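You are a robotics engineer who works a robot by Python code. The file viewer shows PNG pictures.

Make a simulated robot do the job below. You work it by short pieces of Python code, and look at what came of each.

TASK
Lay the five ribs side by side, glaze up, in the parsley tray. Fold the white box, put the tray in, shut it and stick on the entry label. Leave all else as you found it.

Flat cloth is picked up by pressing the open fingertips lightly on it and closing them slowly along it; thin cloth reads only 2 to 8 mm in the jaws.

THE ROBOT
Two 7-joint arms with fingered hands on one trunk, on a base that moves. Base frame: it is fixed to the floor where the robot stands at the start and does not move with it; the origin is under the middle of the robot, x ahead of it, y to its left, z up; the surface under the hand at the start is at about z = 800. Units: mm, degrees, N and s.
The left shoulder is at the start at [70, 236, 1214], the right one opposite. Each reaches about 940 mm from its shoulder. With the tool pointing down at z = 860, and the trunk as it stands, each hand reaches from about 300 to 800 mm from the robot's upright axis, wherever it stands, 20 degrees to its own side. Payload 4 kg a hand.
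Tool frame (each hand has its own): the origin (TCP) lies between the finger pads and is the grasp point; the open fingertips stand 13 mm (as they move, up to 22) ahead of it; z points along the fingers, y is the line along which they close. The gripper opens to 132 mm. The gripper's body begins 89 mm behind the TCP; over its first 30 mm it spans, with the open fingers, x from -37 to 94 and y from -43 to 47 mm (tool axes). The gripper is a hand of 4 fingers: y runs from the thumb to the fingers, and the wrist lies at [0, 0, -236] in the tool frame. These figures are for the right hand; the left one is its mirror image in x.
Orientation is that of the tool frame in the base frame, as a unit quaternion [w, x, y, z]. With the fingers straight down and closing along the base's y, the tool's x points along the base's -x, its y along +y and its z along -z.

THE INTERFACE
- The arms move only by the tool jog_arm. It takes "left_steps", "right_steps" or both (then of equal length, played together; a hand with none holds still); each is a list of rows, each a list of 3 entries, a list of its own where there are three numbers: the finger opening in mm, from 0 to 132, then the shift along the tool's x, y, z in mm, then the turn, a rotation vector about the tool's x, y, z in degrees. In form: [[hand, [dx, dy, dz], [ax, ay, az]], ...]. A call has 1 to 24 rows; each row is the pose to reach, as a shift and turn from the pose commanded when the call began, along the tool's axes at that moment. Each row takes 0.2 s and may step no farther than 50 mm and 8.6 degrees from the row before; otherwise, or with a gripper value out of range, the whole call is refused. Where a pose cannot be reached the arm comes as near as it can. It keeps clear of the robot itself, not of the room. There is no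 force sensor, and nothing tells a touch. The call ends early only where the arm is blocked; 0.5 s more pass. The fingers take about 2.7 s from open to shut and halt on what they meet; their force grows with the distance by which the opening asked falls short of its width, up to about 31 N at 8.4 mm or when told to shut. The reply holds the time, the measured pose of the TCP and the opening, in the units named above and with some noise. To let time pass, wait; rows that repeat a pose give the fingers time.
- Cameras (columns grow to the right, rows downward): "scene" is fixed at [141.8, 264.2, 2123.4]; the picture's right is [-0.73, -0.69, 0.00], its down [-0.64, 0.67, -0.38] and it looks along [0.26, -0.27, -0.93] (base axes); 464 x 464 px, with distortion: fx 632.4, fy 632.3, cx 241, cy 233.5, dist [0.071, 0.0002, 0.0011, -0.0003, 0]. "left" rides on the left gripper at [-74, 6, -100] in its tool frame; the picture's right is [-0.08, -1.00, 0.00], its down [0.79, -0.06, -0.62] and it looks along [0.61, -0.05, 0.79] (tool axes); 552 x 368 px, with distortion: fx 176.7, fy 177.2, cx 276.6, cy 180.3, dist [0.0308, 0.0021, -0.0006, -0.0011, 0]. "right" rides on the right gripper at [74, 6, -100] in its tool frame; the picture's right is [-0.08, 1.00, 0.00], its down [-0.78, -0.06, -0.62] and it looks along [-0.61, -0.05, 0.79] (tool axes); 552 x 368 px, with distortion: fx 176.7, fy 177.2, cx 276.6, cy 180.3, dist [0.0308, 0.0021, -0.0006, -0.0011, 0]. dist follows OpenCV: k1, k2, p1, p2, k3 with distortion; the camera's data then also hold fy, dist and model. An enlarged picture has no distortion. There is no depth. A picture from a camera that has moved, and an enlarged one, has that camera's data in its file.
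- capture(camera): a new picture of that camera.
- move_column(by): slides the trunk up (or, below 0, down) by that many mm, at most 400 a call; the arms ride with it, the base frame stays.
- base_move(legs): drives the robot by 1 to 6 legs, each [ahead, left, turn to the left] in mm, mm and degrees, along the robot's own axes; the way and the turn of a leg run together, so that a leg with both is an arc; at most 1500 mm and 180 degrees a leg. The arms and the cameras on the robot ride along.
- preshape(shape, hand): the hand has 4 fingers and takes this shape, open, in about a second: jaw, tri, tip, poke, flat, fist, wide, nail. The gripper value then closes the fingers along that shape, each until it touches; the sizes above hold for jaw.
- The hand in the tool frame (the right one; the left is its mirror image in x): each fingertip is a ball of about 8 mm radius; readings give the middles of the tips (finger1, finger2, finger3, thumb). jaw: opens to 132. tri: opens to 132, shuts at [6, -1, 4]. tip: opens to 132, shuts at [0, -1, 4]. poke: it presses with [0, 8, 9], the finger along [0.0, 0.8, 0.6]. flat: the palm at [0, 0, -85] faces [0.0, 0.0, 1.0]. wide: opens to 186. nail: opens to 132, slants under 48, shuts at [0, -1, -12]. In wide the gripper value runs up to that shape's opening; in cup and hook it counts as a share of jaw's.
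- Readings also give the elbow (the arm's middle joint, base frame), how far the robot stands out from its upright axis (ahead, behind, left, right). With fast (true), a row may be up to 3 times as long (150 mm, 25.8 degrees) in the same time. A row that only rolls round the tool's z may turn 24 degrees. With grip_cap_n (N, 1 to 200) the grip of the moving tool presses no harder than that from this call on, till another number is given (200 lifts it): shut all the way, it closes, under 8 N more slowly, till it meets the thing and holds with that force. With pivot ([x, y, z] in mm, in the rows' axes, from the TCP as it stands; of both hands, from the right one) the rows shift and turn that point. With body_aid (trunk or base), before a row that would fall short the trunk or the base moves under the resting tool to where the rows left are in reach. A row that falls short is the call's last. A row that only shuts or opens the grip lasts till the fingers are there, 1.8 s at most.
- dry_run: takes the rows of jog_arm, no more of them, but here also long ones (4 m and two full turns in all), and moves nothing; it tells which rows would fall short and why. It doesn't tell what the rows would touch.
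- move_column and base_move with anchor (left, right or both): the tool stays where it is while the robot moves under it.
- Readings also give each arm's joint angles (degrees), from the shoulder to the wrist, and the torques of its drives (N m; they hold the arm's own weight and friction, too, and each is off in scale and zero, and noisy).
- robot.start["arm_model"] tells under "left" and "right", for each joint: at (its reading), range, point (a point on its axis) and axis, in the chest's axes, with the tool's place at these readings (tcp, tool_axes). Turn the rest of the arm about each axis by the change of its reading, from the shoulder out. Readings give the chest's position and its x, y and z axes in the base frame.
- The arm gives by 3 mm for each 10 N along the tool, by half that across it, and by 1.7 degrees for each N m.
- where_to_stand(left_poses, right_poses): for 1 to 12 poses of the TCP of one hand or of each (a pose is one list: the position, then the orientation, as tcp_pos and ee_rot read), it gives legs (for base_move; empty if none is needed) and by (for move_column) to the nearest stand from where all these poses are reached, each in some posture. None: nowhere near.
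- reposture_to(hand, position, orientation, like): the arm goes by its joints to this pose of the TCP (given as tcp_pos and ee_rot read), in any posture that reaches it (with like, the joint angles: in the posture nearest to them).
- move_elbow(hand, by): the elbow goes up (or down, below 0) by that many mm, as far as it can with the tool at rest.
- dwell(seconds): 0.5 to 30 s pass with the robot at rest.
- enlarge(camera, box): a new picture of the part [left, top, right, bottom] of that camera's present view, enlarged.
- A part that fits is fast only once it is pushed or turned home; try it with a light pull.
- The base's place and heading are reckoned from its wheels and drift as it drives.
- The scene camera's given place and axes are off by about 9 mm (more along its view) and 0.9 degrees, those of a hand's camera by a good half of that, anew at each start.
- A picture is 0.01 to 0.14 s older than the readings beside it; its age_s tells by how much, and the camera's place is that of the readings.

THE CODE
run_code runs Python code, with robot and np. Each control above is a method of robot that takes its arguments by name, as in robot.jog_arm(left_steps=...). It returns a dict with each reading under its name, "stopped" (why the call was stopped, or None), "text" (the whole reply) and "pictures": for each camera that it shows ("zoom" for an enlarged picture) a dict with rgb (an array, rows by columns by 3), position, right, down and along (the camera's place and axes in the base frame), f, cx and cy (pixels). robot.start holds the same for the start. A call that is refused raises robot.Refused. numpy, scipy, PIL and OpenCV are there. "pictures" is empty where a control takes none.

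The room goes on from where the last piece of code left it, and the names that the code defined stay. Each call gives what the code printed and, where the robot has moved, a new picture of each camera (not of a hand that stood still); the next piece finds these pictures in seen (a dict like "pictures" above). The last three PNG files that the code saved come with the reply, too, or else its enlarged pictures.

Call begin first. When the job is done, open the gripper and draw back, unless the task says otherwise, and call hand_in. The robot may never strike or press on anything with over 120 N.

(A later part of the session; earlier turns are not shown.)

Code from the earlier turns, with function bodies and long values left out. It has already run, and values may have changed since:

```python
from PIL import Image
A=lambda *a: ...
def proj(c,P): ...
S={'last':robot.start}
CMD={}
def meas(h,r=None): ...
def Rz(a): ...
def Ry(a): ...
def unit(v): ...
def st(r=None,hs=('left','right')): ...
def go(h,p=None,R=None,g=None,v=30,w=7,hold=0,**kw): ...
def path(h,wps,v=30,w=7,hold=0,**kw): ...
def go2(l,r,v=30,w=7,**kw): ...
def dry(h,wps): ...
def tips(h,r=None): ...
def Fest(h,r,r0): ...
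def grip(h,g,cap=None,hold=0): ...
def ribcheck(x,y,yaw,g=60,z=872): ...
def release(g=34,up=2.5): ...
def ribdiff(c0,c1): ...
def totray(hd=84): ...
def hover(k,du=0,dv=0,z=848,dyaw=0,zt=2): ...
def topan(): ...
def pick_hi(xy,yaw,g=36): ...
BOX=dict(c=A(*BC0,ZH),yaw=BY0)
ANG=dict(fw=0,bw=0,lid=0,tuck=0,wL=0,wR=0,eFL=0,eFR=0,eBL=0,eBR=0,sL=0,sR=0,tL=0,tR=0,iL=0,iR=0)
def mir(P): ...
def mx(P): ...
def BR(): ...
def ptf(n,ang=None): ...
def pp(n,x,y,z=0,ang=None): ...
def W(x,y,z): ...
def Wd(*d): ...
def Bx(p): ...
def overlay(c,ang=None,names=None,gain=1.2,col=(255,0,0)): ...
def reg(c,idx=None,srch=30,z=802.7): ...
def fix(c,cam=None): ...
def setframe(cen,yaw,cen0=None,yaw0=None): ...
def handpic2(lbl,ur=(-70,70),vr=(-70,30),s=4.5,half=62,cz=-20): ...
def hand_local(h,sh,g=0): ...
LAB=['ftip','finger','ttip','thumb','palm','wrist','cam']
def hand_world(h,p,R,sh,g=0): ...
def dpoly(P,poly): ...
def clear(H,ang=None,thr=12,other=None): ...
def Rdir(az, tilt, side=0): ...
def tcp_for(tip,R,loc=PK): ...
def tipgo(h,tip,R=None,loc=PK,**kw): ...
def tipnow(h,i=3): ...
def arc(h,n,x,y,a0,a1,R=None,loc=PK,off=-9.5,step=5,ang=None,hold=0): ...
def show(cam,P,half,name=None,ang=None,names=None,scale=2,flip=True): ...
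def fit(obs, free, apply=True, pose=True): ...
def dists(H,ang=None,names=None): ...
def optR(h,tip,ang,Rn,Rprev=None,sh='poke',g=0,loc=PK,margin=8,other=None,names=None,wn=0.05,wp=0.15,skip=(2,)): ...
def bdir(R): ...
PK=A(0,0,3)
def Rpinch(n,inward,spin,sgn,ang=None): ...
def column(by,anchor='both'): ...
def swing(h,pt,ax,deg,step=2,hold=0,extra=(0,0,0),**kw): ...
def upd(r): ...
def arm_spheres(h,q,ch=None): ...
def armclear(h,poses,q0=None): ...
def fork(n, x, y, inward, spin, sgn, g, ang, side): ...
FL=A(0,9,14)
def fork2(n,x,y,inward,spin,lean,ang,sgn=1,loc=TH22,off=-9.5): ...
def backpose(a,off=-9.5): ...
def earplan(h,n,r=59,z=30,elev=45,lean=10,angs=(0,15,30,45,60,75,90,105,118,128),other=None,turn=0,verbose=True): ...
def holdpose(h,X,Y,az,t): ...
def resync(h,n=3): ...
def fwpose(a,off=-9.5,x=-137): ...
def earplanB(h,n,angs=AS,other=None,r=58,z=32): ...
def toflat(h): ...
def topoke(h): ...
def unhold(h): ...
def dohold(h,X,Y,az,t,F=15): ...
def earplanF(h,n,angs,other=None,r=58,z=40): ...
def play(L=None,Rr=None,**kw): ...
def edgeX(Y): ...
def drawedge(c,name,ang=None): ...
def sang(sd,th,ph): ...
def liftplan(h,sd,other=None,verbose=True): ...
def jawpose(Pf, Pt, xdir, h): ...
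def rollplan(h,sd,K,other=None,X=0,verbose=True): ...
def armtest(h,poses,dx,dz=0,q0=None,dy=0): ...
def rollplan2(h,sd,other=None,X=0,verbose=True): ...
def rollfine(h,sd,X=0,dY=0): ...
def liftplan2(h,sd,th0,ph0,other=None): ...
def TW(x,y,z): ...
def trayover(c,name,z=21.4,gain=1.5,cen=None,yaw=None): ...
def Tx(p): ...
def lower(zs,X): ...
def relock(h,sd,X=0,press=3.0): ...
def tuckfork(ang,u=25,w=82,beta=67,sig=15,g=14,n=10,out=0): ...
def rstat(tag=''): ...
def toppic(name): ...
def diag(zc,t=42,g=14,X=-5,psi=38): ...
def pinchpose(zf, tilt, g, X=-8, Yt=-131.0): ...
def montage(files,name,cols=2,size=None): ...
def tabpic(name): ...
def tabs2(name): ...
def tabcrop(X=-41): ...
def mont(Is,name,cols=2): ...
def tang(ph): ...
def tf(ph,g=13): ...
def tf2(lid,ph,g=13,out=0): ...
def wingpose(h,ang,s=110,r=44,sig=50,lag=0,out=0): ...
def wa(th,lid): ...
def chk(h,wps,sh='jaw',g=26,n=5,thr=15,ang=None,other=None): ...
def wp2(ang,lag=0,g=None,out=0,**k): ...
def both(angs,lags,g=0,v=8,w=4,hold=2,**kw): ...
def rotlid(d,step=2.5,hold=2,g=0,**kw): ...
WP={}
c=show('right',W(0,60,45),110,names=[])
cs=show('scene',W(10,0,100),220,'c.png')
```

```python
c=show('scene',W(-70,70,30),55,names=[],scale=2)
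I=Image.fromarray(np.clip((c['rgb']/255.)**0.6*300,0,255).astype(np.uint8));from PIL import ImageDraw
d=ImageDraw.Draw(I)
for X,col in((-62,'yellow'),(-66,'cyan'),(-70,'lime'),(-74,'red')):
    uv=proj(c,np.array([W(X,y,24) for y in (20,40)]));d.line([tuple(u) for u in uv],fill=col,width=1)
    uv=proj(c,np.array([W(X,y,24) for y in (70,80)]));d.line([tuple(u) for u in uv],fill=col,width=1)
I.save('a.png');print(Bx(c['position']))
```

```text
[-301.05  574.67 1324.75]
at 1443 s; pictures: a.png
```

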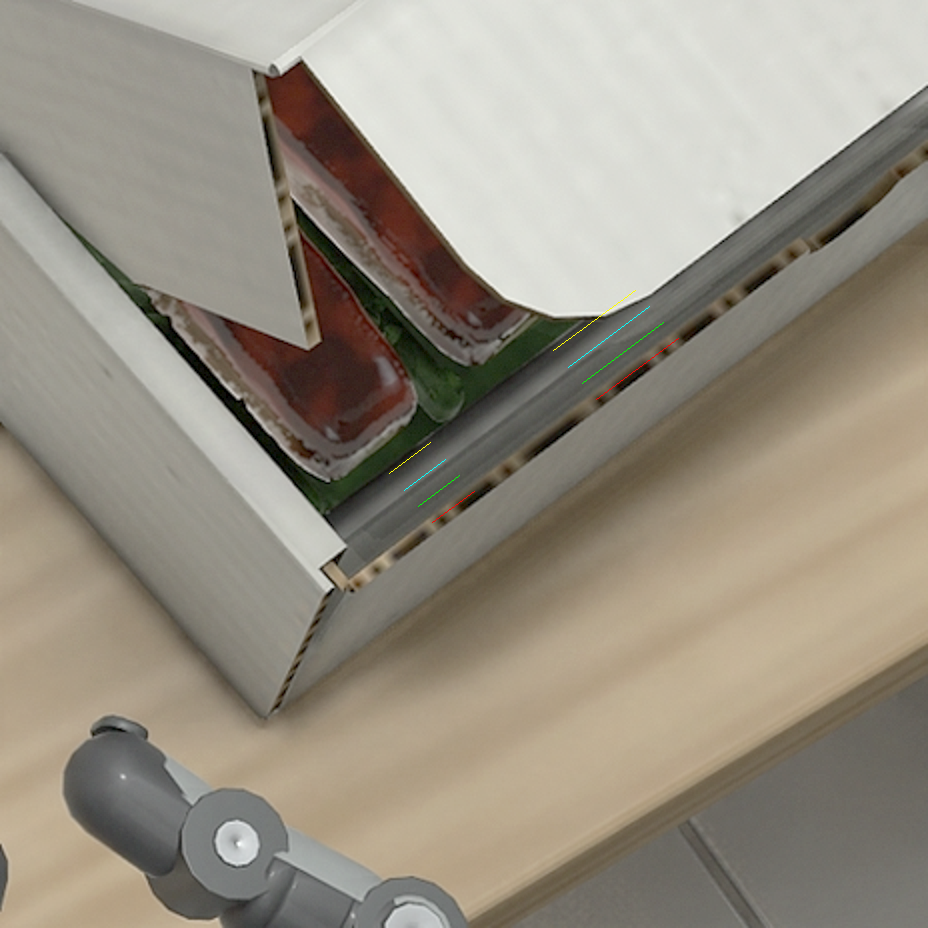

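```python
print(FL,PK,LAB)
print(hand_local('left','flat',0).round(0))
```

```text
[ 0.  9. 14.] [0. 0. 3.] ['ftip', 'finger', 'ttip', 'thumb', 'palm', 'wrist', 'cam']
[[ -23.   30.  -89.   10.    1.]
 [ -23.   30.  -83.   10.    1.]
 [ -23.   30.  -77.   10.    1.]
 [ -23.   30.  -71.   10.    1.]
 [ -23.   30.  -65.   10.    1.]
 [ -23.   30.  -59.   10.    1.]
 [ -23.   30.  -53.   10.    1.]
 [ -23.   30.  -47.   10.    1.]
 [ -23.   30.  -41.   10.    1.]
 [ -23.   30.  -41.    9.    1.]
 [ -23.   29.  -34.    9.    1.]
 [ -23.   28.  -27.    9.    1.]
 [ -23.   27.  -20.    9.    1.]
 [ -23.   26.  -13.    9.    1.]
 [ -23.   25.   -6.    8.    1.]
 [ -23.   25.   -6.    8.    0.]
 [ -23.   24.    1.    8.    0.]
 [ -23.   23.    9.    8.    0.]
 [ -23.   22.   16.    8.    0.]
 [   0.   30.  -89.   10.    1.]
 [   0.   30.  -83.   10.    1.]
 [   0.   30.  -77.   10.    1.]
 [   0.   30.  -71.   10.    1.]
 [   0.   30.  -65.   10.    1.]
 [   0.   30.  -59.   10.    1.]
 [   0.   30.  -53.   10.    1.]
 [   0.   30.  -47.   10.    1.]
 [   0.   30.  -41.   10.    1.]
 [   0.   30.  -41.    9.    1.]
 [   0.   29.  -34.    9.    1.]
 [   0.   28.  -27.    9.    1.]
 [   0.   27.  -20.    9.    1.]
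 [   0.   26.  -13.    9.    1.]
 [   0.   25.   -6.    8.    1.]
 [   0.   25.   -6.    8.    0.]
 [   0.   24.    1.    8.    0.]
 [   0.   23.    9.    8.    0.]
 [   0.   22.   16.    8.    0.]
 [  23.   30.  -89.   10.    1.]
 [  23.   30.  -83.   10.    1.]
 [  23.   30.  -77.   10.    1.]
 [  23.   30.  -71.   10.    1.]
 [  23.   30.  -65.   10.    1.]
 [  23.   30.  -59.   10.    1.]
 [  23.   30.  -53.   10.    1.]
 [  23.   30.  -47.   10.    1.]
 [  23.   30.  -41.   10.    1.]
 [  23.   30.  -41.    9.    1.]
 [  23.   29.  -34.    9.    1.]
 [  23.   28.  -27.    9.    1.]
 [  23.   27.  -20.    9.    1.]
 [  23.   26.  -13.    9.    1.]
 [  23.   25.   -6.    8.    1.]
 [  23.   25.   -6.    8.    0.]
 [  23.   24.    1.    8.    0.]
 [  23.   23.    9.    8.    0.]
 [  23.   22.   16.    8.    0.]
 [   0.  -26.  -88.   11.    3.]
 [   0.  -23.  -82.   11.    3.]
 [   0.  -20.  -76.   11.    3.]
 [   0.  -17.  -70.   11.    3.]
 [   0.  -13.  -64.   11.    3.]
 [   0.  -10.  -58.   11.    3.]
 [   0.   -7.  -52.   11.    3.]
 [   0.   -4.  -46.   10.    3.]
 [   0.   -4.  -46.   10.    3.]
 [   0.   -1.  -40.   10.    3.]
 [   0.    2.  -34.   10.    3.]
 [   0.    5.  -28.   10.    3.]
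 [   0.    8.  -22.   10.    3.]
 [   0.   11.  -16.   10.    3.]
 [   0.   11.  -16.    9.    2.]
 [   0.   14.  -10.    9.    2.]
 [   0.   16.   -4.    9.    2.]
 [   0.   19.    2.    8.    2.]
 [ -12.  -17. -112.   26.    4.]
 [ -12.  -17. -122.   26.    4.]
 [ -12.   21. -112.   26.    4.]
 [ -12.   21. -122.   26.    4.]
 [  12.  -17. -112.   26.    4.]
 [  12.  -17. -122.   26.    4.]
 [  12.   21. -112.   26.    4.]
 [  12.   21. -122.   26.    4.]
 [   0.    0. -150.   36.    5.]
 [   0.    0. -156.   36.    5.]
 [   0.    0. -162.   36.    5.]
 [   0.    0. -169.   37.    5.]
 [   0.    0. -175.   37.    5.]
 [   0.    0. -181.   37.    5.]
 [   0.    0. -188.   38.    5.]
 [   0.    0. -194.   38.    5.]
 [   0.    0. -200.   38.    5.]
 [   0.    0. -236.   52.    5.]
 [ -35.    6. -140.   10.    6.]
 [ -40.    6. -137.   10.    6.]
 [ -46.    6. -134.   10.    6.]
 [ -51.    6. -132.   11.    6.]
 [ -56.    6. -129.   11.    6.]
 [ -62.    6. -126.   11.    6.]
 [ -67.    6. -124.   12.    6.]
 [ -73.    6. -121.   12.    6.]
 [ -78.    6. -118.   12.    6.]
 [ -78.    6. -118.   15.    6.]
 [ -78.    6. -112.   15.    6.]
 [ -78.    6. -106.   15.    6.]]
at 1443 s; pictures: none, as the robot has not moved
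```

```python
ANG['tuck']=54
def wedge(lid,ph,r=37,d0=67,Y=0,n=9.3,out=0):
    a={'lid':lid,'tuck':ph};Pt=pp('tuck',302+r,Y,-n,a)
    ss=np.linspace(60,150,181);Ps=np.array([pp('lid',150+s,Y,-n,a) for s in ss]);i=np.argmin(abs(np.linalg.norm(Ps-Pt,axis=1)-d0))
    p,R,g=jawpose(Ps[i],Pt,Wd(0,1,0),'right');return p-R[:,2]*out,R,g,ss[i]
PATH=[(41.3,54),(45,72),(49,90),(54,103),(60,105),(66,105),(72,104)]
FLT=A(0,22,16)
def backstop(az,t,side,X=90,z=56):
    R=Rdir(az,t,side);return W(X,0,z)-R@FLT,R
for az,t,side in [(180,15,20),(180,15,-20),(0,-25,20),(0,-25,-20)]:
    p,R=backstop(az,t,side);print(az,t,side,'z',(Rz(-BOX['yaw'])@R[:,2]).round(2),armclear('left',[(p,R)],q0=[57,60,-71,103,-44,16,60]),clear(hand_world('left',p,R,'flat'),thr=15))
P=[]
for l,ph in PATH:
    p,R,g,s=wedge(l,ph);P.append((p,R));print(l,ph,Bx(p).round(0),round(g,1),s,'z',(Rz(-BOX['yaw'])@R[:,2]).round(2),clear(hand_world('right',p,R,'jaw',g),{'lid':l,'tuck':ph},thr=12))
for s_ in armclear('right',P,q0=[73,73,-102,114,-16,11,129]):print(s_)
```

```text
180 15 20 z [-0.24 -0.34 -0.91] ['q=[  88.   -4. -142.   46.  -29.   53.  -12.] e=0 m=5 skewer=534 table2=497 box/table=154'] bw/ftip:1 bw/finger:4 bw/ttip:10 lid/ftip:4 lid/finger:4 lid/ttip:10
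180 15 -20 z [-0.24  0.34 -0.91] ['q=[  88.  -23. -147.   37.  -61.   43.  -25.] e=48 m=0 skewer=381 table2=402 box/table=131'] bw/ftip:1 bw/finger:4 bw/ttip:10 lid/ftip:4 lid/finger:4 lid/ttip:10
0 -25 20 z [-0.4   0.34 -0.85] ['q=[  90.  -23. -147.   40.  -64.   51.  152.] e=51 m=0 skewer=378 table2=407 box/table=133'] bw/ftip:0 bw/finger:11 bw/ttip:6 bw/thumb:11 lid/ftip:10 lid/finger:12 lid/ttip:6 lid/thumb:11
0 -25 -20 z [-0.4  -0.34 -0.85] ['q=[  83.   -8. -133.   32.  -56.   61.  147.] e=0 m=14 skewer=512 table2=498 box/table=152'] bw/ftip:0 bw/finger:11 bw/ttip:6 bw/thumb:11 lid/ftip:10 lid/finger:12 lid/ttip:6 lid/thumb:11
41.3 54 [-29.   0. 184.] 49.9 123.5 z [-0.3  -0.   -0.95] lid/ftip:-0 tuck/ttip:0
45 72 [-35.  -0. 170.] 49.8 120.0 z [-0.1  0.  -1. ] lid/ftip:-0 tuck/ttip:0
49 90 [-36.  -0. 154.] 49.9 113.0 z [ 0.07  0.   -1.  ] lid/ftip:-0 tuck/ttip:0
54 103 [-37.  -0. 139.] 50.0 105.5 z [ 0.18 -0.   -0.98] lid/ftip:-0 tuck/ttip:0
60 105 [-42.  -0. 126.] 50.1 104.0 z [ 0.28 -0.   -0.96] lid/ftip:-0 tuck/ttip:0
66 105 [-47.   0. 113.] 50.1 104.0 z [ 0.37 -0.   -0.93] lid/ftip:-0 tuck/ttip:0
72 104 [-51.  -0. 100.] 49.8 105.0 z [ 0.47 -0.   -0.88] fw/ttip:-0 lid/ftip:-0 tuck/ttip:0
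q=[ 100.    9. -112.   86.  -74.   29.  166.] e=0 m=6 skewer=303 table2=459 box/table=178
q=[ 90.  15. -97.  97. -84.   5. 172.] e=1 m=0 skewer=242 table2=418 box/table=164
q=[ 85.  18. -94. 103. -84.  -7. 172.] e=14 m=0 skewer=213 table2=386 box/table=148
q=[ 80.  20. -91. 107. -84. -18. 172.] e=20 m=0 skewer=189 table2=356 box/table=131
q=[ 74.  22. -89. 111. -84. -29. 172.] e=25 m=0 skewer=166 table2=323 box/table=114
q=[ 67.  24. -87. 115. -84. -41. 172.] e=28 m=0 skewer=149 table2=287 box/table=95
q=[ 60.  25. -86. 118. -84. -55. 172.] e=28 m=0 skewer=145 table2=249 box/table=80
at 1443 s; pictures: none, as the robot has not moved
```

```python
def wedge(lid,ph,r=33,d0=67,Y=0,n=9.3,out=0,side=0):
    a={'lid':lid,'tuck':ph};Pf=pp('tuck',302+r,Y,-n,a)
    ss=np.linspace(60,150,181);Ps=np.array([pp('lid',150+s,Y,-n,a) for s in ss]);i=np.argmin(abs(np.linalg.norm(Ps-Pf,axis=1)-d0))
    p,R,g=jawpose(Pf,Ps[i],Wd(0,-1,0),'right')
    if side:
        c=p+R@A(0,0,4.2);R=R@Ry(side);p=c-R@A(0,0,4.2)
    return p-R[:,2]*out,R,g,ss[i]
P=[]
for l,ph in PATH:
    p,R,g,s=wedge(l,ph);P.append((p,R));print(l,ph,Bx(p).round(0),round(g,1),s,'z',(Rz(-BOX['yaw'])@R[:,2]).round(2),clear(hand_world('right',p,R,'jaw',g),{'lid':l,'tuck':ph},thr=12))
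for s_ in armclear('right',P,q0=[90,20,-100,100,-70,10,0]):print(s_)
def backstop(zd,ys,X=90,z=50,Y=0):
    zz=unit(Wd(*zd));y=Wd(ys,0,0);y=unit(y-zz*(y@zz));R=np.c_[np.cross(y,zz),y,zz];return W(X,Y,z)-R@FLT,R
for zd in [(-0.3,-0.65,-0.7),(-0.3,-0.8,-0.55),(-0.2,-0.55,-0.8)]:
  for ys,q7 in ((1,120),(-1,-40)):
    p,R=backstop(zd,ys);print(zd,ys,armclear('left',[(p,R)],q0=[60,30,-90,70,-44,30,q7]),clear(hand_world('left',p,R,'flat'),thr=12))
```

```text
41.3 54 [-27.   0. 183.] 49.8 119.5 z [-0.35 -0.   -0.94] lid/ttip:0 tuck/ftip:-0
45 72 [-32.  -0. 169.] 50.2 115.5 z [-0.17 -0.   -0.99] lid/ttip:0 tuck/ftip:-0
49 90 [-35.  -0. 155.] 49.9 109.5 z [-0.01 -0.   -1.  ] lid/ttip:0 tuck/ftip:-0
54 103 [-36.  -0. 140.] 50.2 102.5 z [ 0.09 -0.   -1.  ] lid/ttip:0 tuck/ftip:-0
60 105 [-41.  -0. 127.] 50.0 101.5 z [ 0.2  -0.   -0.98] lid/ttip:0 tuck/ftip:-0
66 105 [-46.  -0. 115.] 50.0 101.5 z [ 0.3  -0.   -0.95] lid/ttip:0 tuck/ftip:-0
72 104 [-50.  -0. 102.] 50.1 102.0 z [ 0.4   0.   -0.92] fw/ftip:3 lid/ttip:0 tuck/ftip:-0
q=[  96.    8. -107.   80.  -82.   28.  -20.] e=0 m=2 skewer=289 table2=448 box/table=178
q=[  95.   13. -105.   93.  -77.   14.   -9.] e=0 m=7 skewer=269 table2=442 box/table=164
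q=[  95.   14. -106.  102.  -75.    3.   -2.] e=0 m=9 skewer=261 table2=438 box/table=150
q=[  94.   14. -108.  106.  -73.   -6.    2.] e=0 m=11 skewer=257 table2=435 box/table=137
q=[  93.   13. -110.  111.  -73.  -15.    7.] e=0 m=11 skewer=256 table2=431 box/table=124
q=[  92.   11. -112.  114.  -73.  -24.   13.] e=0 m=11 skewer=258 table2=427 box/table=108
q=[  90.    9. -116.  116.  -74.  -33.   19.] e=0 m=10 skewer=264 table2=412 box/table=95
(-0.3, -0.65, -0.7) 1 ['q=[  74.   12. -105.   47.  -54.   46.  125.] e=0 m=30 skewer=613 table2=555 box/table=111'] bw/ftip:3 bw/ttip:2 bw/thumb:2 lid/ftip:6 lid/ttip:2 lid/thumb:2
(-0.3, -0.65, -0.7) -1 ['q=[  76.    2. -127.   30.  -30.   65.  -37.] e=0 m=20 skewer=606 table2=548 box/table=131'] bw/ftip:3 bw/finger:7 bw/ttip:10 lid/ftip:5 lid/finger:8
(-0.3, -0.8, -0.55) 1 ['q=[  70.   14. -106.   43.  -44.   57.  122.] e=0 m=37 skewer=648 table2=579 box/table=100'] bw/ftip:3 bw/ttip:2 bw/thumb:-0 lid/ftip:4 lid/ttip:2 lid/thumb:-0
(-0.3, -0.8, -0.55) -1 ['q=[  69.    3. -124.   23.  -17.   74.  -35.] e=0 m=21 skewer=643 table2=571 box/table=112'] bw/ftip:3 bw/finger:6 bw/ttip:10 lid/ftip:4 lid/finger:9
(-0.2, -0.55, -0.8) 1 ['q=[ 73.  16. -96.  59. -59.  25. 130.] e=0 m=25 skewer=583 table2=536 box/table=103'] bw/ftip:3 bw/finger:10 bw/ttip:-0 bw/thumb:-1 lid/ftip:7 lid/finger:11 lid/ttip:-0 lid/thumb:-1
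(-0.2, -0.55, -0.8) -1 ['q=[  78.    6. -112.   42.  -49.   42.  -47.] e=0 m=29 skewer=587 table2=533 box/table=128'] bw/ftip:3 bw/finger:4 bw/ttip:9 lid/ftip:5 lid/finger:5
at 1443 s; pictures: none, as the robot has not moved
```

```python
def Rbox(zd,yd):
    zz=unit(Wd(*zd));y=Wd(*yd);y=unit(y-zz*(y@zz));return np.c_[np.cross(y,zz),y,zz]
pB,RB=backstop((-0.42,-0.6,-0.68),1)
print(clear(hand_world('left',pB,RB,'flat'),thr=12))
LW=[(W(-70,240,200),Rbox((0.8,-0.3,-0.4),(0.3,1,0))),(W(20,250,230),Rbox((0.2,-0.75,-0.6),(1,0,0))),(pB+Wd(40,90,130),RB)]
chk('left',LW,g=24,n=3,thr=25);print(dry('left',LW)[:100])
pW,RW,gW,_=wedge(41.3,54,out=60)
RWP=[(W(-110,-240,200),Rbox((0.8,0.3,-0.4),(0.3,-1,0))),(W(-90,-230,230),Rbox((0.45,0.55,-0.7),(1,-0.3,0))),(W(-80,-180,260),Rdir(90,20)),(W(-50,-80,270),Rdir(150,5)),(pW,RW)]
chk('right',RWP,g=60,n=3,thr=25);print(dry('right',RWP)[:300])
```

```text
bw/ftip:3 bw/ttip:6 bw/thumb:6 lid/ftip:6 lid/ttip:6 lid/thumb:6
l [-86. 225. 145.] q=[-17.  52. -62. 121.  61.   5. 108.] e=0 m=23 skewer=760 table2=616 box/table=199 | 
l [-78. 232. 172.] q=[-15.  65. -60. 135.  54. -13. 112.] e=0 m=9 skewer=776 table2=651 box/table=238 | 
l [-70. 240. 200.] q=[ -7.  81. -57. 144.  38. -29. 132.] e=0 m=0 skewer=787 table2=690 box/table=254 | 
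l [-40. 243. 210.] q=[  2.  91. -47. 136.   9. -11. 149.] e=0 m=8 skewer=817 table2=747 box/table=274 | 
l [-10. 247. 220.] q=[ 16.  85. -39. 124. -22.   9. 146.] e=0 m=20 skewer=817 table2=766 box/table=293 | 
l [ 20. 250. 230.] q=[ 41.  70. -45. 106. -55.  23. 128.] e=0 m=29 skewer=817 table2=766 box/table=316 | 
l [ 52. 202. 219.] q=[ 59.  53. -56.  88. -74.  24. 122.] e=0 m=10 skewer=811 table2=766 box/table=282 | 
l [ 85. 154. 209.] q=[ 76.  34. -75.  61. -84.  32. 112.] e=0 m=0 skewer=760 table2=741 box/table=266 | 
l [117. 106. 198.] q=[  92.    8. -134.   37.  -53.   82.  126.] e=0 m=13 skewer=680 table2=680 box/table=268 | 
left hand would fall short: row 1 (row 1: joint 4 at its end (1 is at the shoulder); short by 6.0 mm
r [-102. -221.  145.] q=[-25.  55. -55. 122.  63.   8. 112.] e=0 m=21 skewer=338 table2=156 box/table=170 | 
r [-106. -230.  173.] q=[-27.  72. -55. 136.  59.  -6. 116.] e=0 m=8 skewer=316 table2=182 box/table=222 | 
r [-110. -240.  200.] q=[-66.  98. -17. 144.  60. -15. 133.] e=6 m=0 skewer=281 table2=215 box/table=268 | 
r [-103. -237.  210.] q=[-66. 135. -32. 144.  80. -15. 143.] e=3 m=0 skewer=240 table2=231 box/table=288 | 
r [ -97. -233.  220.] q=[-53. 147. -38. 143.  69. -11. 150.] e=0 m=0 skewer=208 table2=256 box/table=297 | 
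r [ -90. -230.  230.] q=[-37. 147. -34. 141.  43.  -2. 154.] e=0 m=0 skewer=181 table2=284 box/table=301 | 
r [ -87. -213.  240.] q=[-31. 147. -24. 135.  27.  12. 130.] e=0 m=0 skewer=159 table2=309 box/table=298 | 
r [ -83. -197.  250.] q=[-28. 147. -10. 132.   7.  20. 105.] e=0 m=0 skewer=178 table2=346 box/table=290 | 
r [ -80. -180.  260.] q=[-29. 147.   9. 132. -14.  22.  78.] e=0 m=0 skewer=233 table2=391 box/table=281 | 
r [ -70. -147.  263.] q=[-37. 147.  26. 127. -29.  25.  63.] e=0 m=0 skewer=277 table2=419 box/table=267 | 
r [ -60. -113.  267.] q=[-50. 147.  48. 122. -49.  25.  46.] e=0 m=0 skewer=329 table2=453 box/table=261 | 
r [-50. -80. 270.] q=[-66. 147.  71. 118. -71.  19.  26.] e=10 m=0 skewer=296 table2=475 box/table=265 | 
r [-35. -53. 260.] q=[-66. 147.  68. 114. -64.  23.  14.] e=31 m=0 skewer=294 table2=470 box/table=254 | 
r [-20. -27. 249.] q=[-66. 147.  64. 112. -57.  25.   4.] e=55 m=0 skewer=292 table2=459 box/table=243 | 
r [ -6.   0. 239.] q=[-66. 147.  62. 110. -50.  27.  -4.] e=82 m=0 skewer=290 table2=449 box/table=234 | 
right hand would fall short: row 1, 2, 4, 5 (row 1: joint 4 at its end (1 is at the shoulder); short by 8.0 mm and 3.0 degrees; another posture of the arm reaches the last pose; with body_aid the robot looks for a place from which the rows are in reach)
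right fingertips at the last pose, as now bent
at 1443 s; pictures: scene
```

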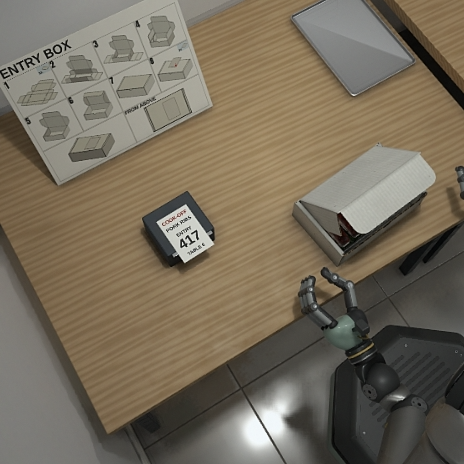

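```python
LW=[(W(-10,215,150),Rbox((0.85,-0.3,-0.4),(0.3,1,0))),(W(45,210,180),Rbox((0.2,-0.75,-0.6),(1,0,0))),(W(110,130,140),Rbox((-0.25,-0.72,-0.65),(1,0,0))),(pB+Wd(22,10,20),RB)]
chk('left',LW,g=24,n=3,thr=25);print(dry('left',LW)[:100])
RWP=[(W(-20,-205,150),Rbox((0.85,0.3,-0.4),(0.3,-1,0))),(W(0,-200,180),Rbox((0.42,0.68,-0.6),(1,-0.3,0))),(W(-50,-210,190),Rdir(90,22)),(W(-40,-170,240),Rdir(150,8,0)@Ry(0)),(W(-20,-60,250),Rdir(178,12)),(pW,RW)]
chk('right',RWP,g=50,n=3,thr=25);print(dry('right',RWP)[:300])
```

```text
l [-66. 216. 128.] q=[-14.  48. -61. 116.  59.   5. 109.] e=0 m=25 skewer=744 table2=601 box/table=171 | 
l [-38. 216. 139.] q=[-10.  57. -59. 126.  48. -14. 114.] e=0 m=18 skewer=745 table2=620 box/table=187 | 
l [-10. 215. 150.] q=[ -1.  65. -54. 131.  28. -30. 132.] e=0 m=13 skewer=744 table2=643 box/table=182 | 
l [  8. 213. 160.] q=[ 11.  74. -51. 126.   1. -15. 143.] e=0 m=18 skewer=785 table2=702 box/table=210 | 
l [ 27. 212. 170.] q=[ 26.  72. -50. 116. -25.   4. 140.] e=0 m=28 skewer=811 table2=750 box/table=239 | 
l [ 45. 210. 180.] q=[ 45.  63. -55. 100. -51.  18. 126.] e=0 m=33 skewer=817 table2=766 box/table=258 | 
l [ 67. 183. 167.] q=[ 55.  52. -61.  86. -62.  23. 121.] e=0 m=22 skewer=796 table2=759 box/table=241 | 
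l [ 88. 157. 153.] q=[ 66.  39. -71.  67. -71.  29. 112.] e=0 m=13 skewer=771 table2=732 box/table=233 | 
l [110. 130. 140.] q=[  79.   21. -101.   42.  -70.   54.  106.] e=0 m=14 skewer=744 table2=701 box/table=232 | 
l [106.  95. 123.] q=[  80.   13. -111.   35.  -66.   61.  110.] e=0 m=18 skewer=692 table2=656 box/table=203 | 
l [103.  60. 105.] q=[  79.    4. -122.   29.  -57.   70.  118.] e=0 m=25 skewer=641 table2=611 box/table=179 | lid/ttip:18 lid/thumb:25
l [99. 26. 88.] q=[  77.   -3. -133.   21.  -43.   79.  133.] e=0 m=14 skewer=597 table2=564 box/table=147 | bw/ttip:10 bw/thumb:24 lid/ttip:4 lid/thumb:13
every row is in reach
left fingertips at the last pose, as now bent (base frame): [[461.0, -378.0, 8
r [ -72. -209.  129.] q=[-21.  50. -55. 117.  60.   7. 112.] e=0 m=24 skewer=323 table2=138 box/table=137 | 
r [ -46. -207.  139.] q=[-17.  61. -52. 126.  49. -11. 117.] e=0 m=18 skewer=285 table2=141 box/table=161 | 
r [ -20. -205.  150.] q=[ -9.  71. -48. 132.  30. -26. 134.] e=0 m=12 skewer=242 table2=163 box/table=180 | 
r [ -13. -203.  160.] q=[ -3.  80. -45. 130.  12. -17. 143.] e=0 m=14 skewer=191 table2=168 box/table=201 | 
r [  -7. -202.  170.] q=[  5.  82. -41. 126.  -8.  -5. 145.] e=0 m=18 skewer=139 table2=187 box/table=219 | 
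r [  -0. -200.  180.] q=[ 17.  79. -39. 120. -30.   6. 140.] e=0 m=24 skewer=95 table2=212 box/table=237 | 
r [ -17. -203.  183.] q=[ 31.  74. -43. 114. -51.  15. 106.] e=0 m=30 skewer=78 table2=235 box/table=250 | 
r [ -33. -207.  187.] q=[ 46.  68. -48. 112. -72.  12.  74.] e=0 m=12 skewer=105 table2=272 box/table=248 | 
r [ -50. -210.  190.] q=[ 56.  63. -55. 117. -84.   3.  50.] e=0 m=0 skewer=156 table2=311 box/table=238 | 
r [ -47. -197.  207.] q=[ 77.  59. -76. 115. -84.   9.  36.] e=0 m=0 skewer=176 table2=343 box/table=236 | 
r [ -43. -183.  223.] q=[ 92.  52. -91. 113. -84.  13.  23.] e=0 m=0 skewer=202 table2=378 box/table=237 | 
r [ -40. -170.  240.] q=[ 102.   44. -100.  113.  -84.   15.    9.] e=0 m=0 skewer=229 table2=414 box/table=243 | 
r [ -33. -133.  243.] q=[ 102.   37. -100.  108.  -84.   18.    2.] e=0 m=0 skewer=235 table2=437 box/table=239 | 
r [-27. -97. 247.] q=[ 103.   29. -101.  103.  -84.   20.   -5.] e=0 m=0 skewer=251 table2=453 box/table=241 | 
r [-20. -60. 250.] q=[ 104.   22. -103.   97.  -84.   24.  -14.] e=0 m=0 skewer=276 table2=460 box/table=245 | 
r [-15. -40. 246.] q=[ 103.   17. -104.   90.  -84.   27.  -16.] e=0 m=0 skewer=290 table2=463 box/table=242 | 
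r [-10. -20. 243.] q=[ 103.   12. -106.   83.  -84.   31.  -20.] e=0 m=0 skewer=307 table2=466 box/table=240 | 
r [ -6.   0. 239.] q=[ 103.    6. -110.   76.  -84.   37.  -24.] e=0 m=0 skewer=330 table2=470 box/table=238 | 
right hand would fall short: row 4, 5, 6 (row 4: the arm would meet the robot's body; short by 27.0 mm and 130.0 degrees; another posture of the arm reaches the last pose; with body_aid the robot looks for a place from which the rows are in reach)
right fingertips at the last pose, as now bent (base
at 1443 s; pictures: scene
```

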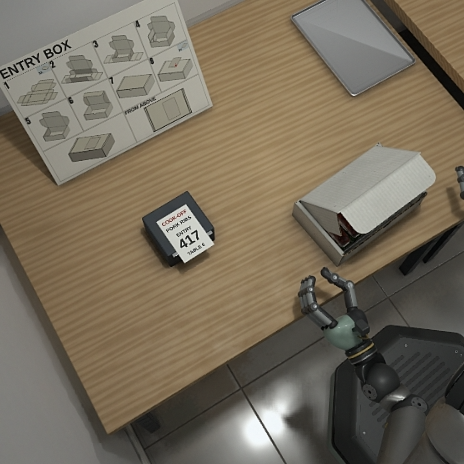

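```python
path('left',LW[:2],v=25,w=7,hold=1);toflat('left')
T=tips('left');p,R=meas('left');print(((T-p)@R).round(1))
path('right',RWP[:3],v=25,w=7,hold=1);st()
print(dry('right',RWP[3:])[:400])
P=[wedge(l,ph)[:2] for l,ph in PATH]
print(dry('right',RWP[3:]+P)[:400])
```

```text
[[-23.   11.8  14. ]
 [ -0.6  30.8  15.8]
 [ 22.9  11.9  13.6]
 [  0.2  20.3   2.1]]
l: p=[ 425.6 -159.3  982.9] err=[ 0.17 -0.84  2.3 ] aerr=0.3 z=[ 0.08 -0.78 -0.62] y=[0.99 0.   0.13] open=0.0 q=[ 43.  63. -52. 102. -52.  17. 126.] elb=[ 152.  237. 1203.]
r: p=[ 267.4 -558.8  991.2] err=[ 0.95 -0.15  0.6 ] aerr=0.6 z=[ 0.07  0.37 -0.93] y=[0.14 0.92 0.37] open=25.0 q=[ 69.  67. -71. 120. -76.   6.  52.] elb=[  10. -836. 1273.]
t 1457.7 base [-132.9, -263.9, -8.1] chest z 1320.0 stopped None
every row is in reach
right fingertips at the last pose, as now bent (base frame): [[319.0, -377.0, 1043.0], [322.0, -355.0, 1043.0], [326.0, -332.0, 1043.0], [362.0, -361.0, 1031.0]]
every row is in reach
right fingertips at the last pose, as now bent (base frame): [[279.0, -372.0, 891.0], [283.0, -349.0, 891.0], [286.0, -326.0, 891.0], [320.0, -355.0, 909.0]]
at 1458 s; pictures: scene, right, left
```

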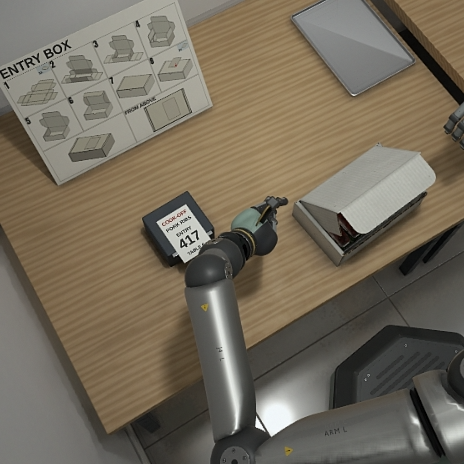

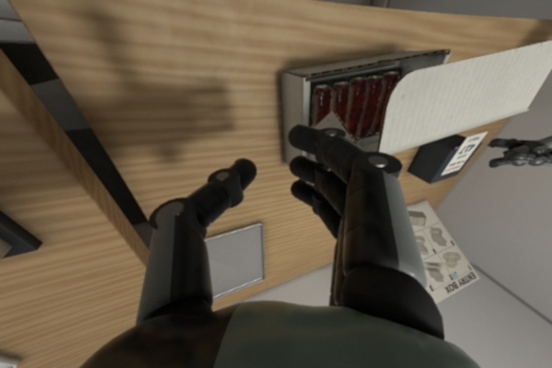

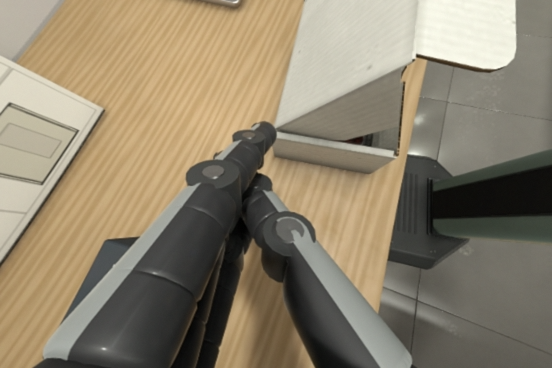

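```python
FLT=A(0,12,14)
pB,RB=backstop((-0.38,-0.62,-0.68),1,X=88,z=50,Y=3)
LW2=[(W(112,130,140),Rbox((-0.25,-0.72,-0.65),(1,0,0))),(pB+Wd(18,10,15),RB),(pB+Wd(8,0,0),RB)]
t=dry('left',LW2+[(pB,RB)]);print(t[:200]);print(clear(hand_world('left',pB+Wd(8,0,0),RB,'flat'),thr=14))
if t.startswith('every'):
    path('left',LW2,v=20,w=6,hold=2);print(Bx(tips('left')).round(1),meas('left')[0]-CMD['left'][0])
    grip('right',50,cap=200)
    pW,RW,gW,_=wedge(41.3,54,out=45)
    path('right',RWP[3:5]+[(pW+A(0,0,25),RW)],v=25,w=7,hold=1);st()
    cl=show('left',W(80,0,55),60,'a.png',names=['bw','lid']);cr=show('right',W(-50,0,140),110,'b.png');cs=show('scene',W(10,0,100),220,'c.png')
```

```text
every row is in reach
left fingertips at the last pose, as now bent (base frame): [[431.0, -386.0, 868.0], [454.0, -381.0, 844.0], [435.0, -352.0, 838.0], [449.0, -367.0, 859.0]]

[[ 93.4 -14.1  66.7]
 [115.   -5.   43.1]
 [ 93.   19.7  36.1]
 [108.9   6.2  56. ]] [-0.76 -1.29  0.85]
l: p=[ 439.5 -359.5  864.4] err=[-0.36 -1.19  0.85] aerr=0.2 z=[-0.48 -0.55 -0.68] y=[ 0.87 -0.4  -0.28] open=0.0 q=[  75.   -2. -122.   23.  -56.   68.  120.] elb=[ 289. -129. 1216.]
r: p=[ 337.  -357.1 1052.2] err=[-0.72  0.16  1.41] aerr=0.5 z=[-0.34  0.05 -0.94] y=[-0.93  0.15  0.34] open=49.0 q=[ 112.    6. -119.   85.  -71.   44.  -14.] elb=[ 228. -562. 1443.]
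t 1469.2 base [-132.9, -263.9, -8.1] chest z 1322.4 stopped None
at 1469 s; pictures: scene, right, left, a.png, b.png, c.png
```

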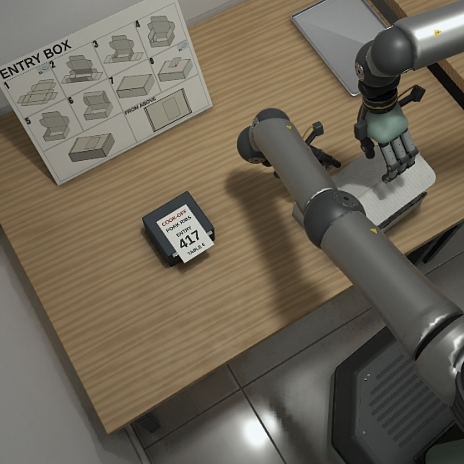

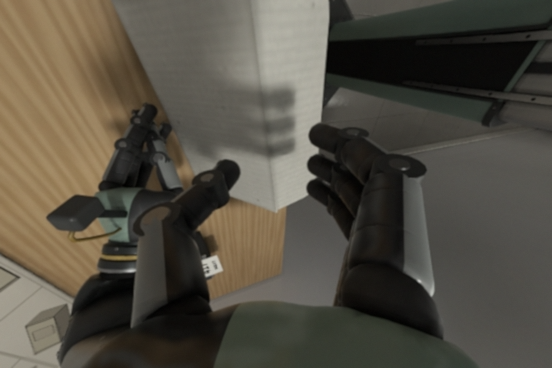

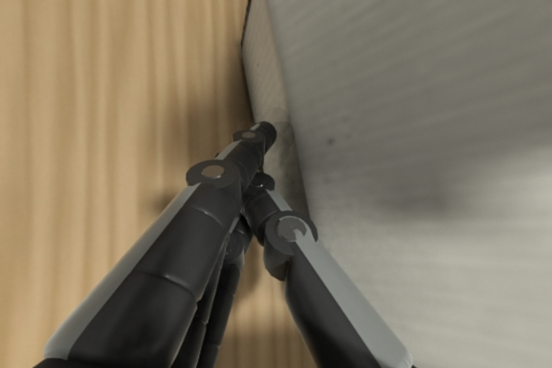

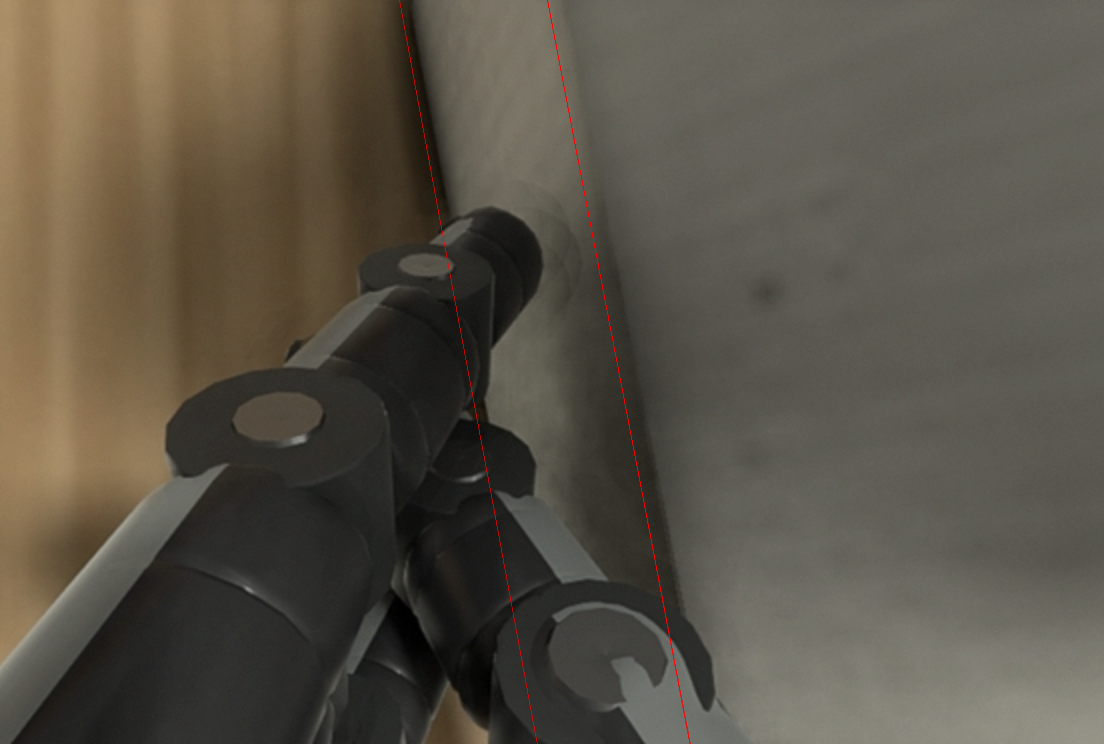

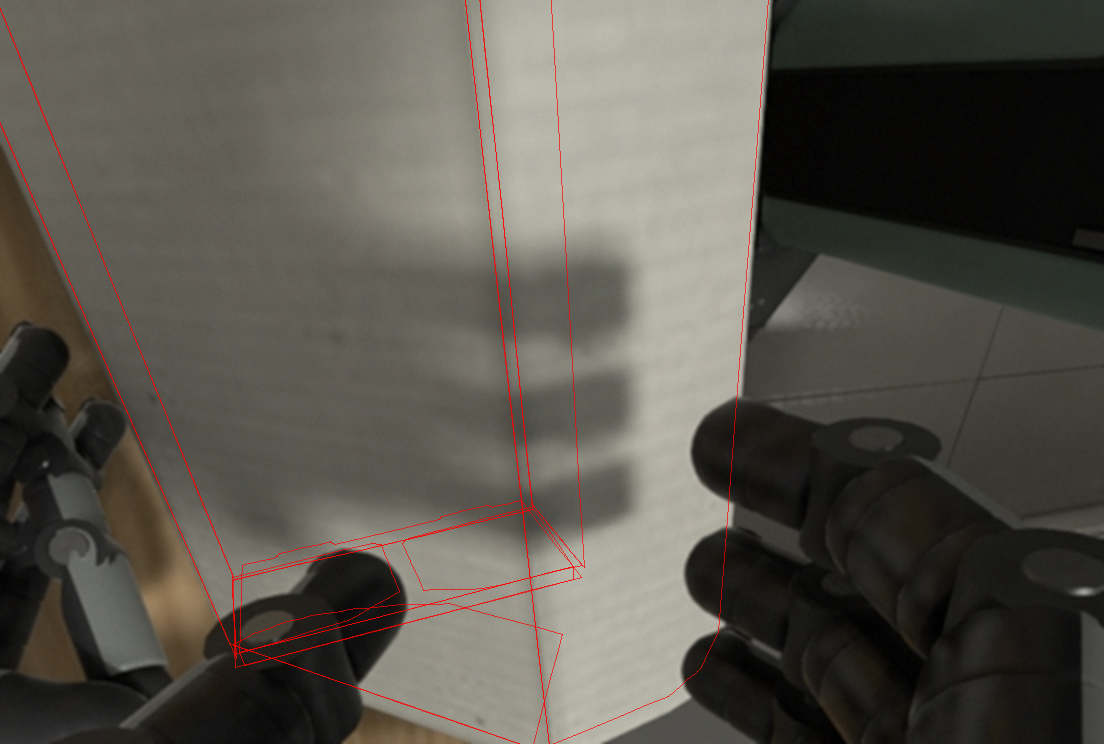

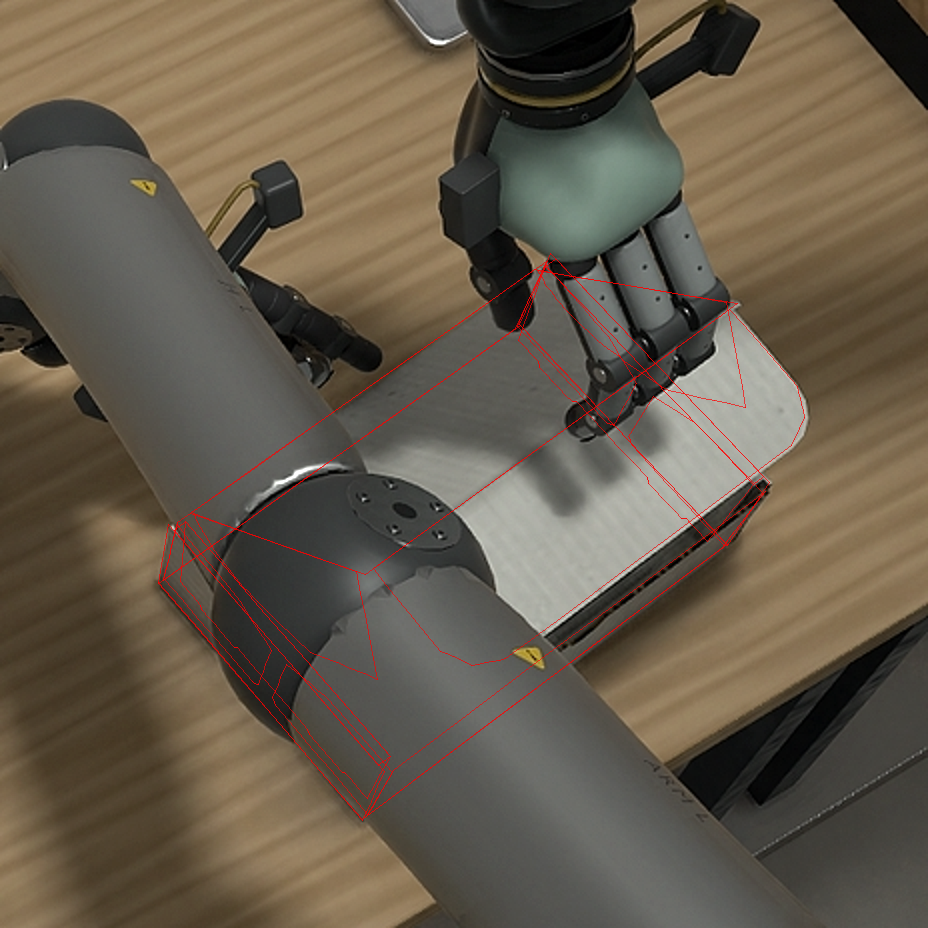

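```python
go('left',CMD['left'][0]+Wd(-7,0,0),v=3,hold=1);print(Bx(tips('left'))[[0,2]].round(1).tolist())
E=meas('right')[0]-CMD['right'][0]
def wd(l,ph,**k):
    p,R,g,s=wedge(l,ph,**k);return (p-E,R,50)
go('right',*wd(41.3,54,out=8),v=15,hold=1);r0=S['last'];rL0=S['last']
path('right',[wd(l,ph) for l,ph in [(41.3,54),(43,63),(45,72),(47,81),(49,90)]],v=5,w=3,hold=2)
ANG.update({'lid':49,'tuck':88})
print(S['last']['right_opening'],Fest('right',S['last'],r0).round(1),Fest('left',S['last'],rL0).round(1),Bx(tips('left'))[[0,2]].round(1).tolist())
cl=show('left',W(80,0,55),60,'a.png',names=['bw','lid']);cr=show('right',W(-50,0,120),110,'b.png',names=['lid','tuck','fw']);cs=show('scene',W(-20,-60,100),130,'c.png')
```

```text
[[86.7, -13.3, 67.6], [86.3, 20.5, 37.0]]
50.5 [-5.2 -1.7  8.8] [ 1.6 -1.8 -0.8] [[86.2, -13.3, 67.9], [86.2, 19.9, 37.5]]
at 1476 s; pictures: scene, right, left, a.png, b.png, c.png
```

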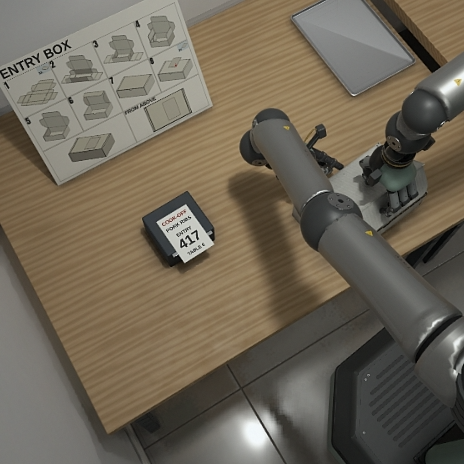

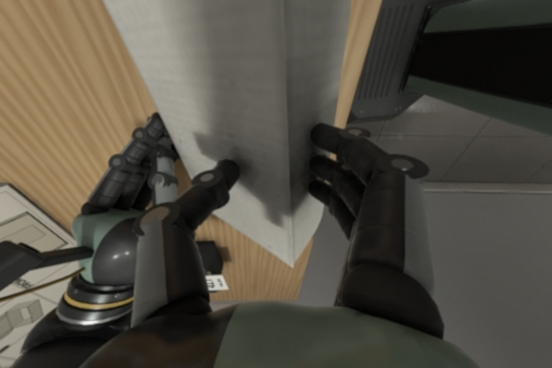

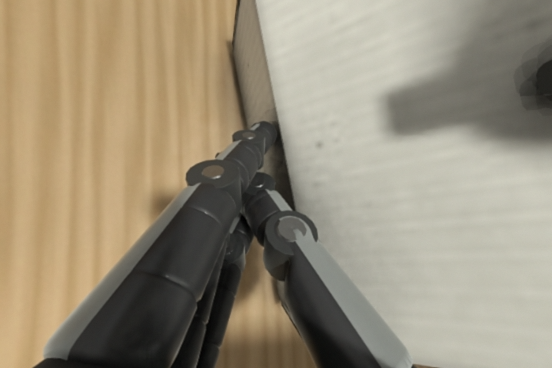

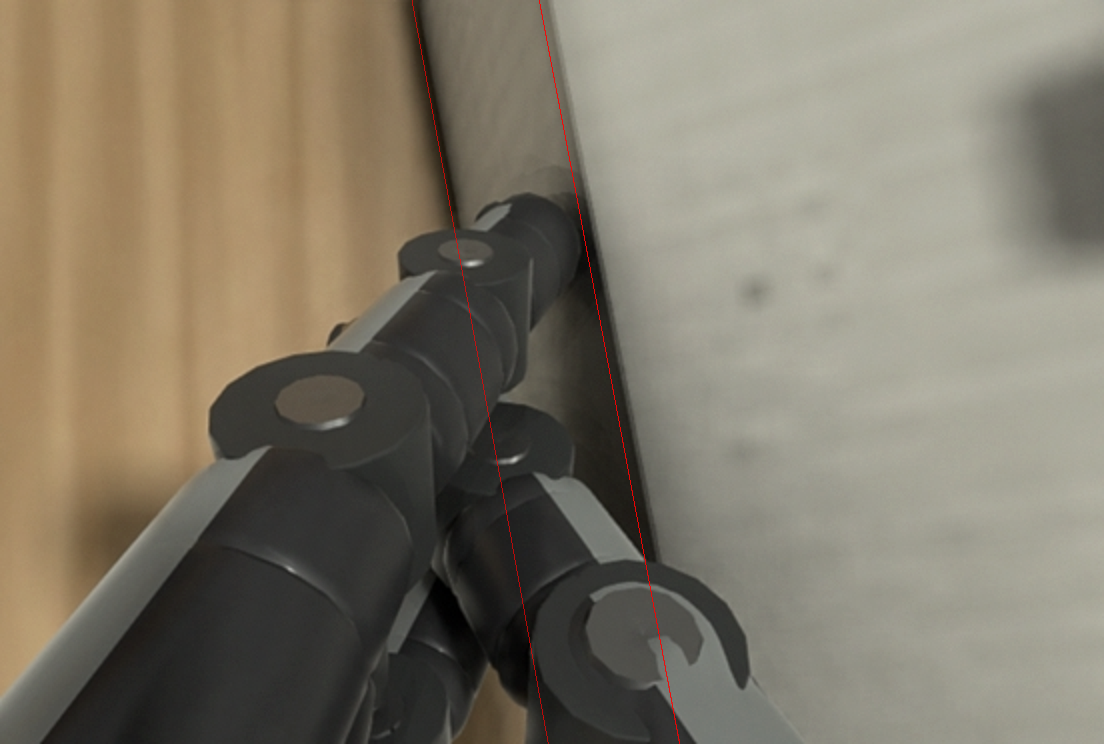

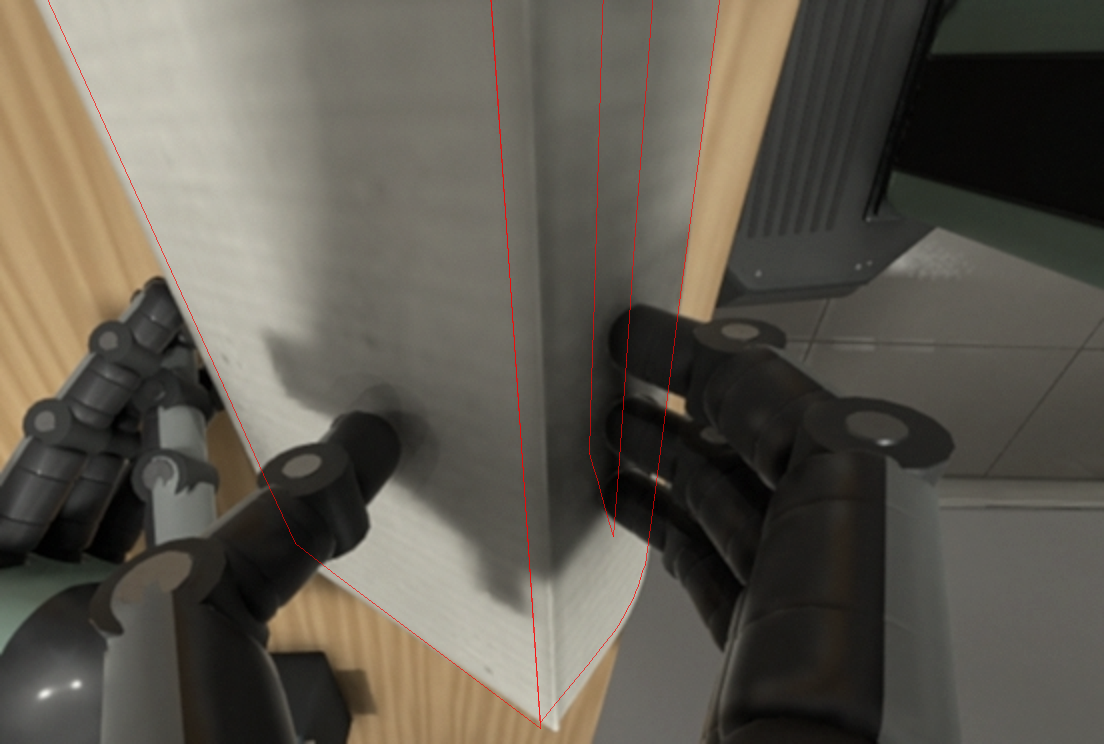

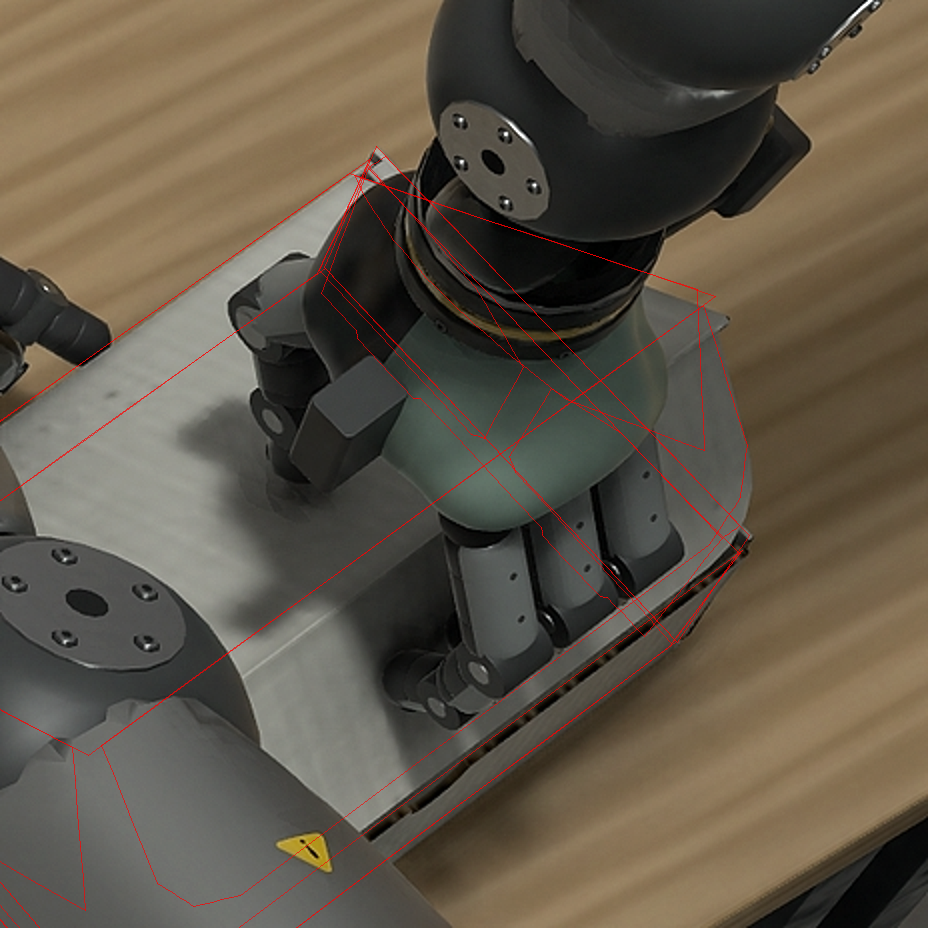

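```python
fit([(cs,'lid',(302,-110.5),(727,320)),(cs,'tuck',(361,-99),(748,512)),(cs,'tuck',(348,-106),(752,468)),(cr,'lid',(302,110.5),(555,728)),(cr,'tuck',(361,99),(641,585)),(cs,'sR',(78.5,-193.5),(379,149))],['lid','tuck'],pose=False)
def onpan():
    T=tips('right');Rn,t=ptf('tuck');a=((T[:3]-t)@Rn-A(302,0,0)).round(1);Rn,t=ptf('lid');b=((T[3]-t)@Rn-A(150,0,0)).round(1)
    print('fingers on tuck',a.tolist(),'thumb on lid',b.tolist(),'tip',Bx(pp('tuck',367.5,0,0)).round(1),'fw top',Bx(pp('fw',-149.5,0,0)).round(1))
onpan()
cr=show('right',W(-50,0,120),110,'b.png',names=['lid','tuck','fw']);cs=show('scene',W(-20,-60,100),130,'c.png',names=['lid','tuck','fw'])
```

```text
box [ 348.41 -358.94] -8.92 {'lid': np.float64(51.8), 'tuck': np.float64(85.6)} res [1.5 2.  0.5 5.7 0.5 0.4]
fingers on tuck [[28.6, -22.7, -11.0], [28.2, 0.5, -10.2], [28.8, 23.6, -10.2]] thumb on lid [110.2, 0.2, -13.9] tip [-87.3  -0.  115.5] fw top [-80.9  -0.   72.1]
at 1476 s; pictures: b.png, c.png
```

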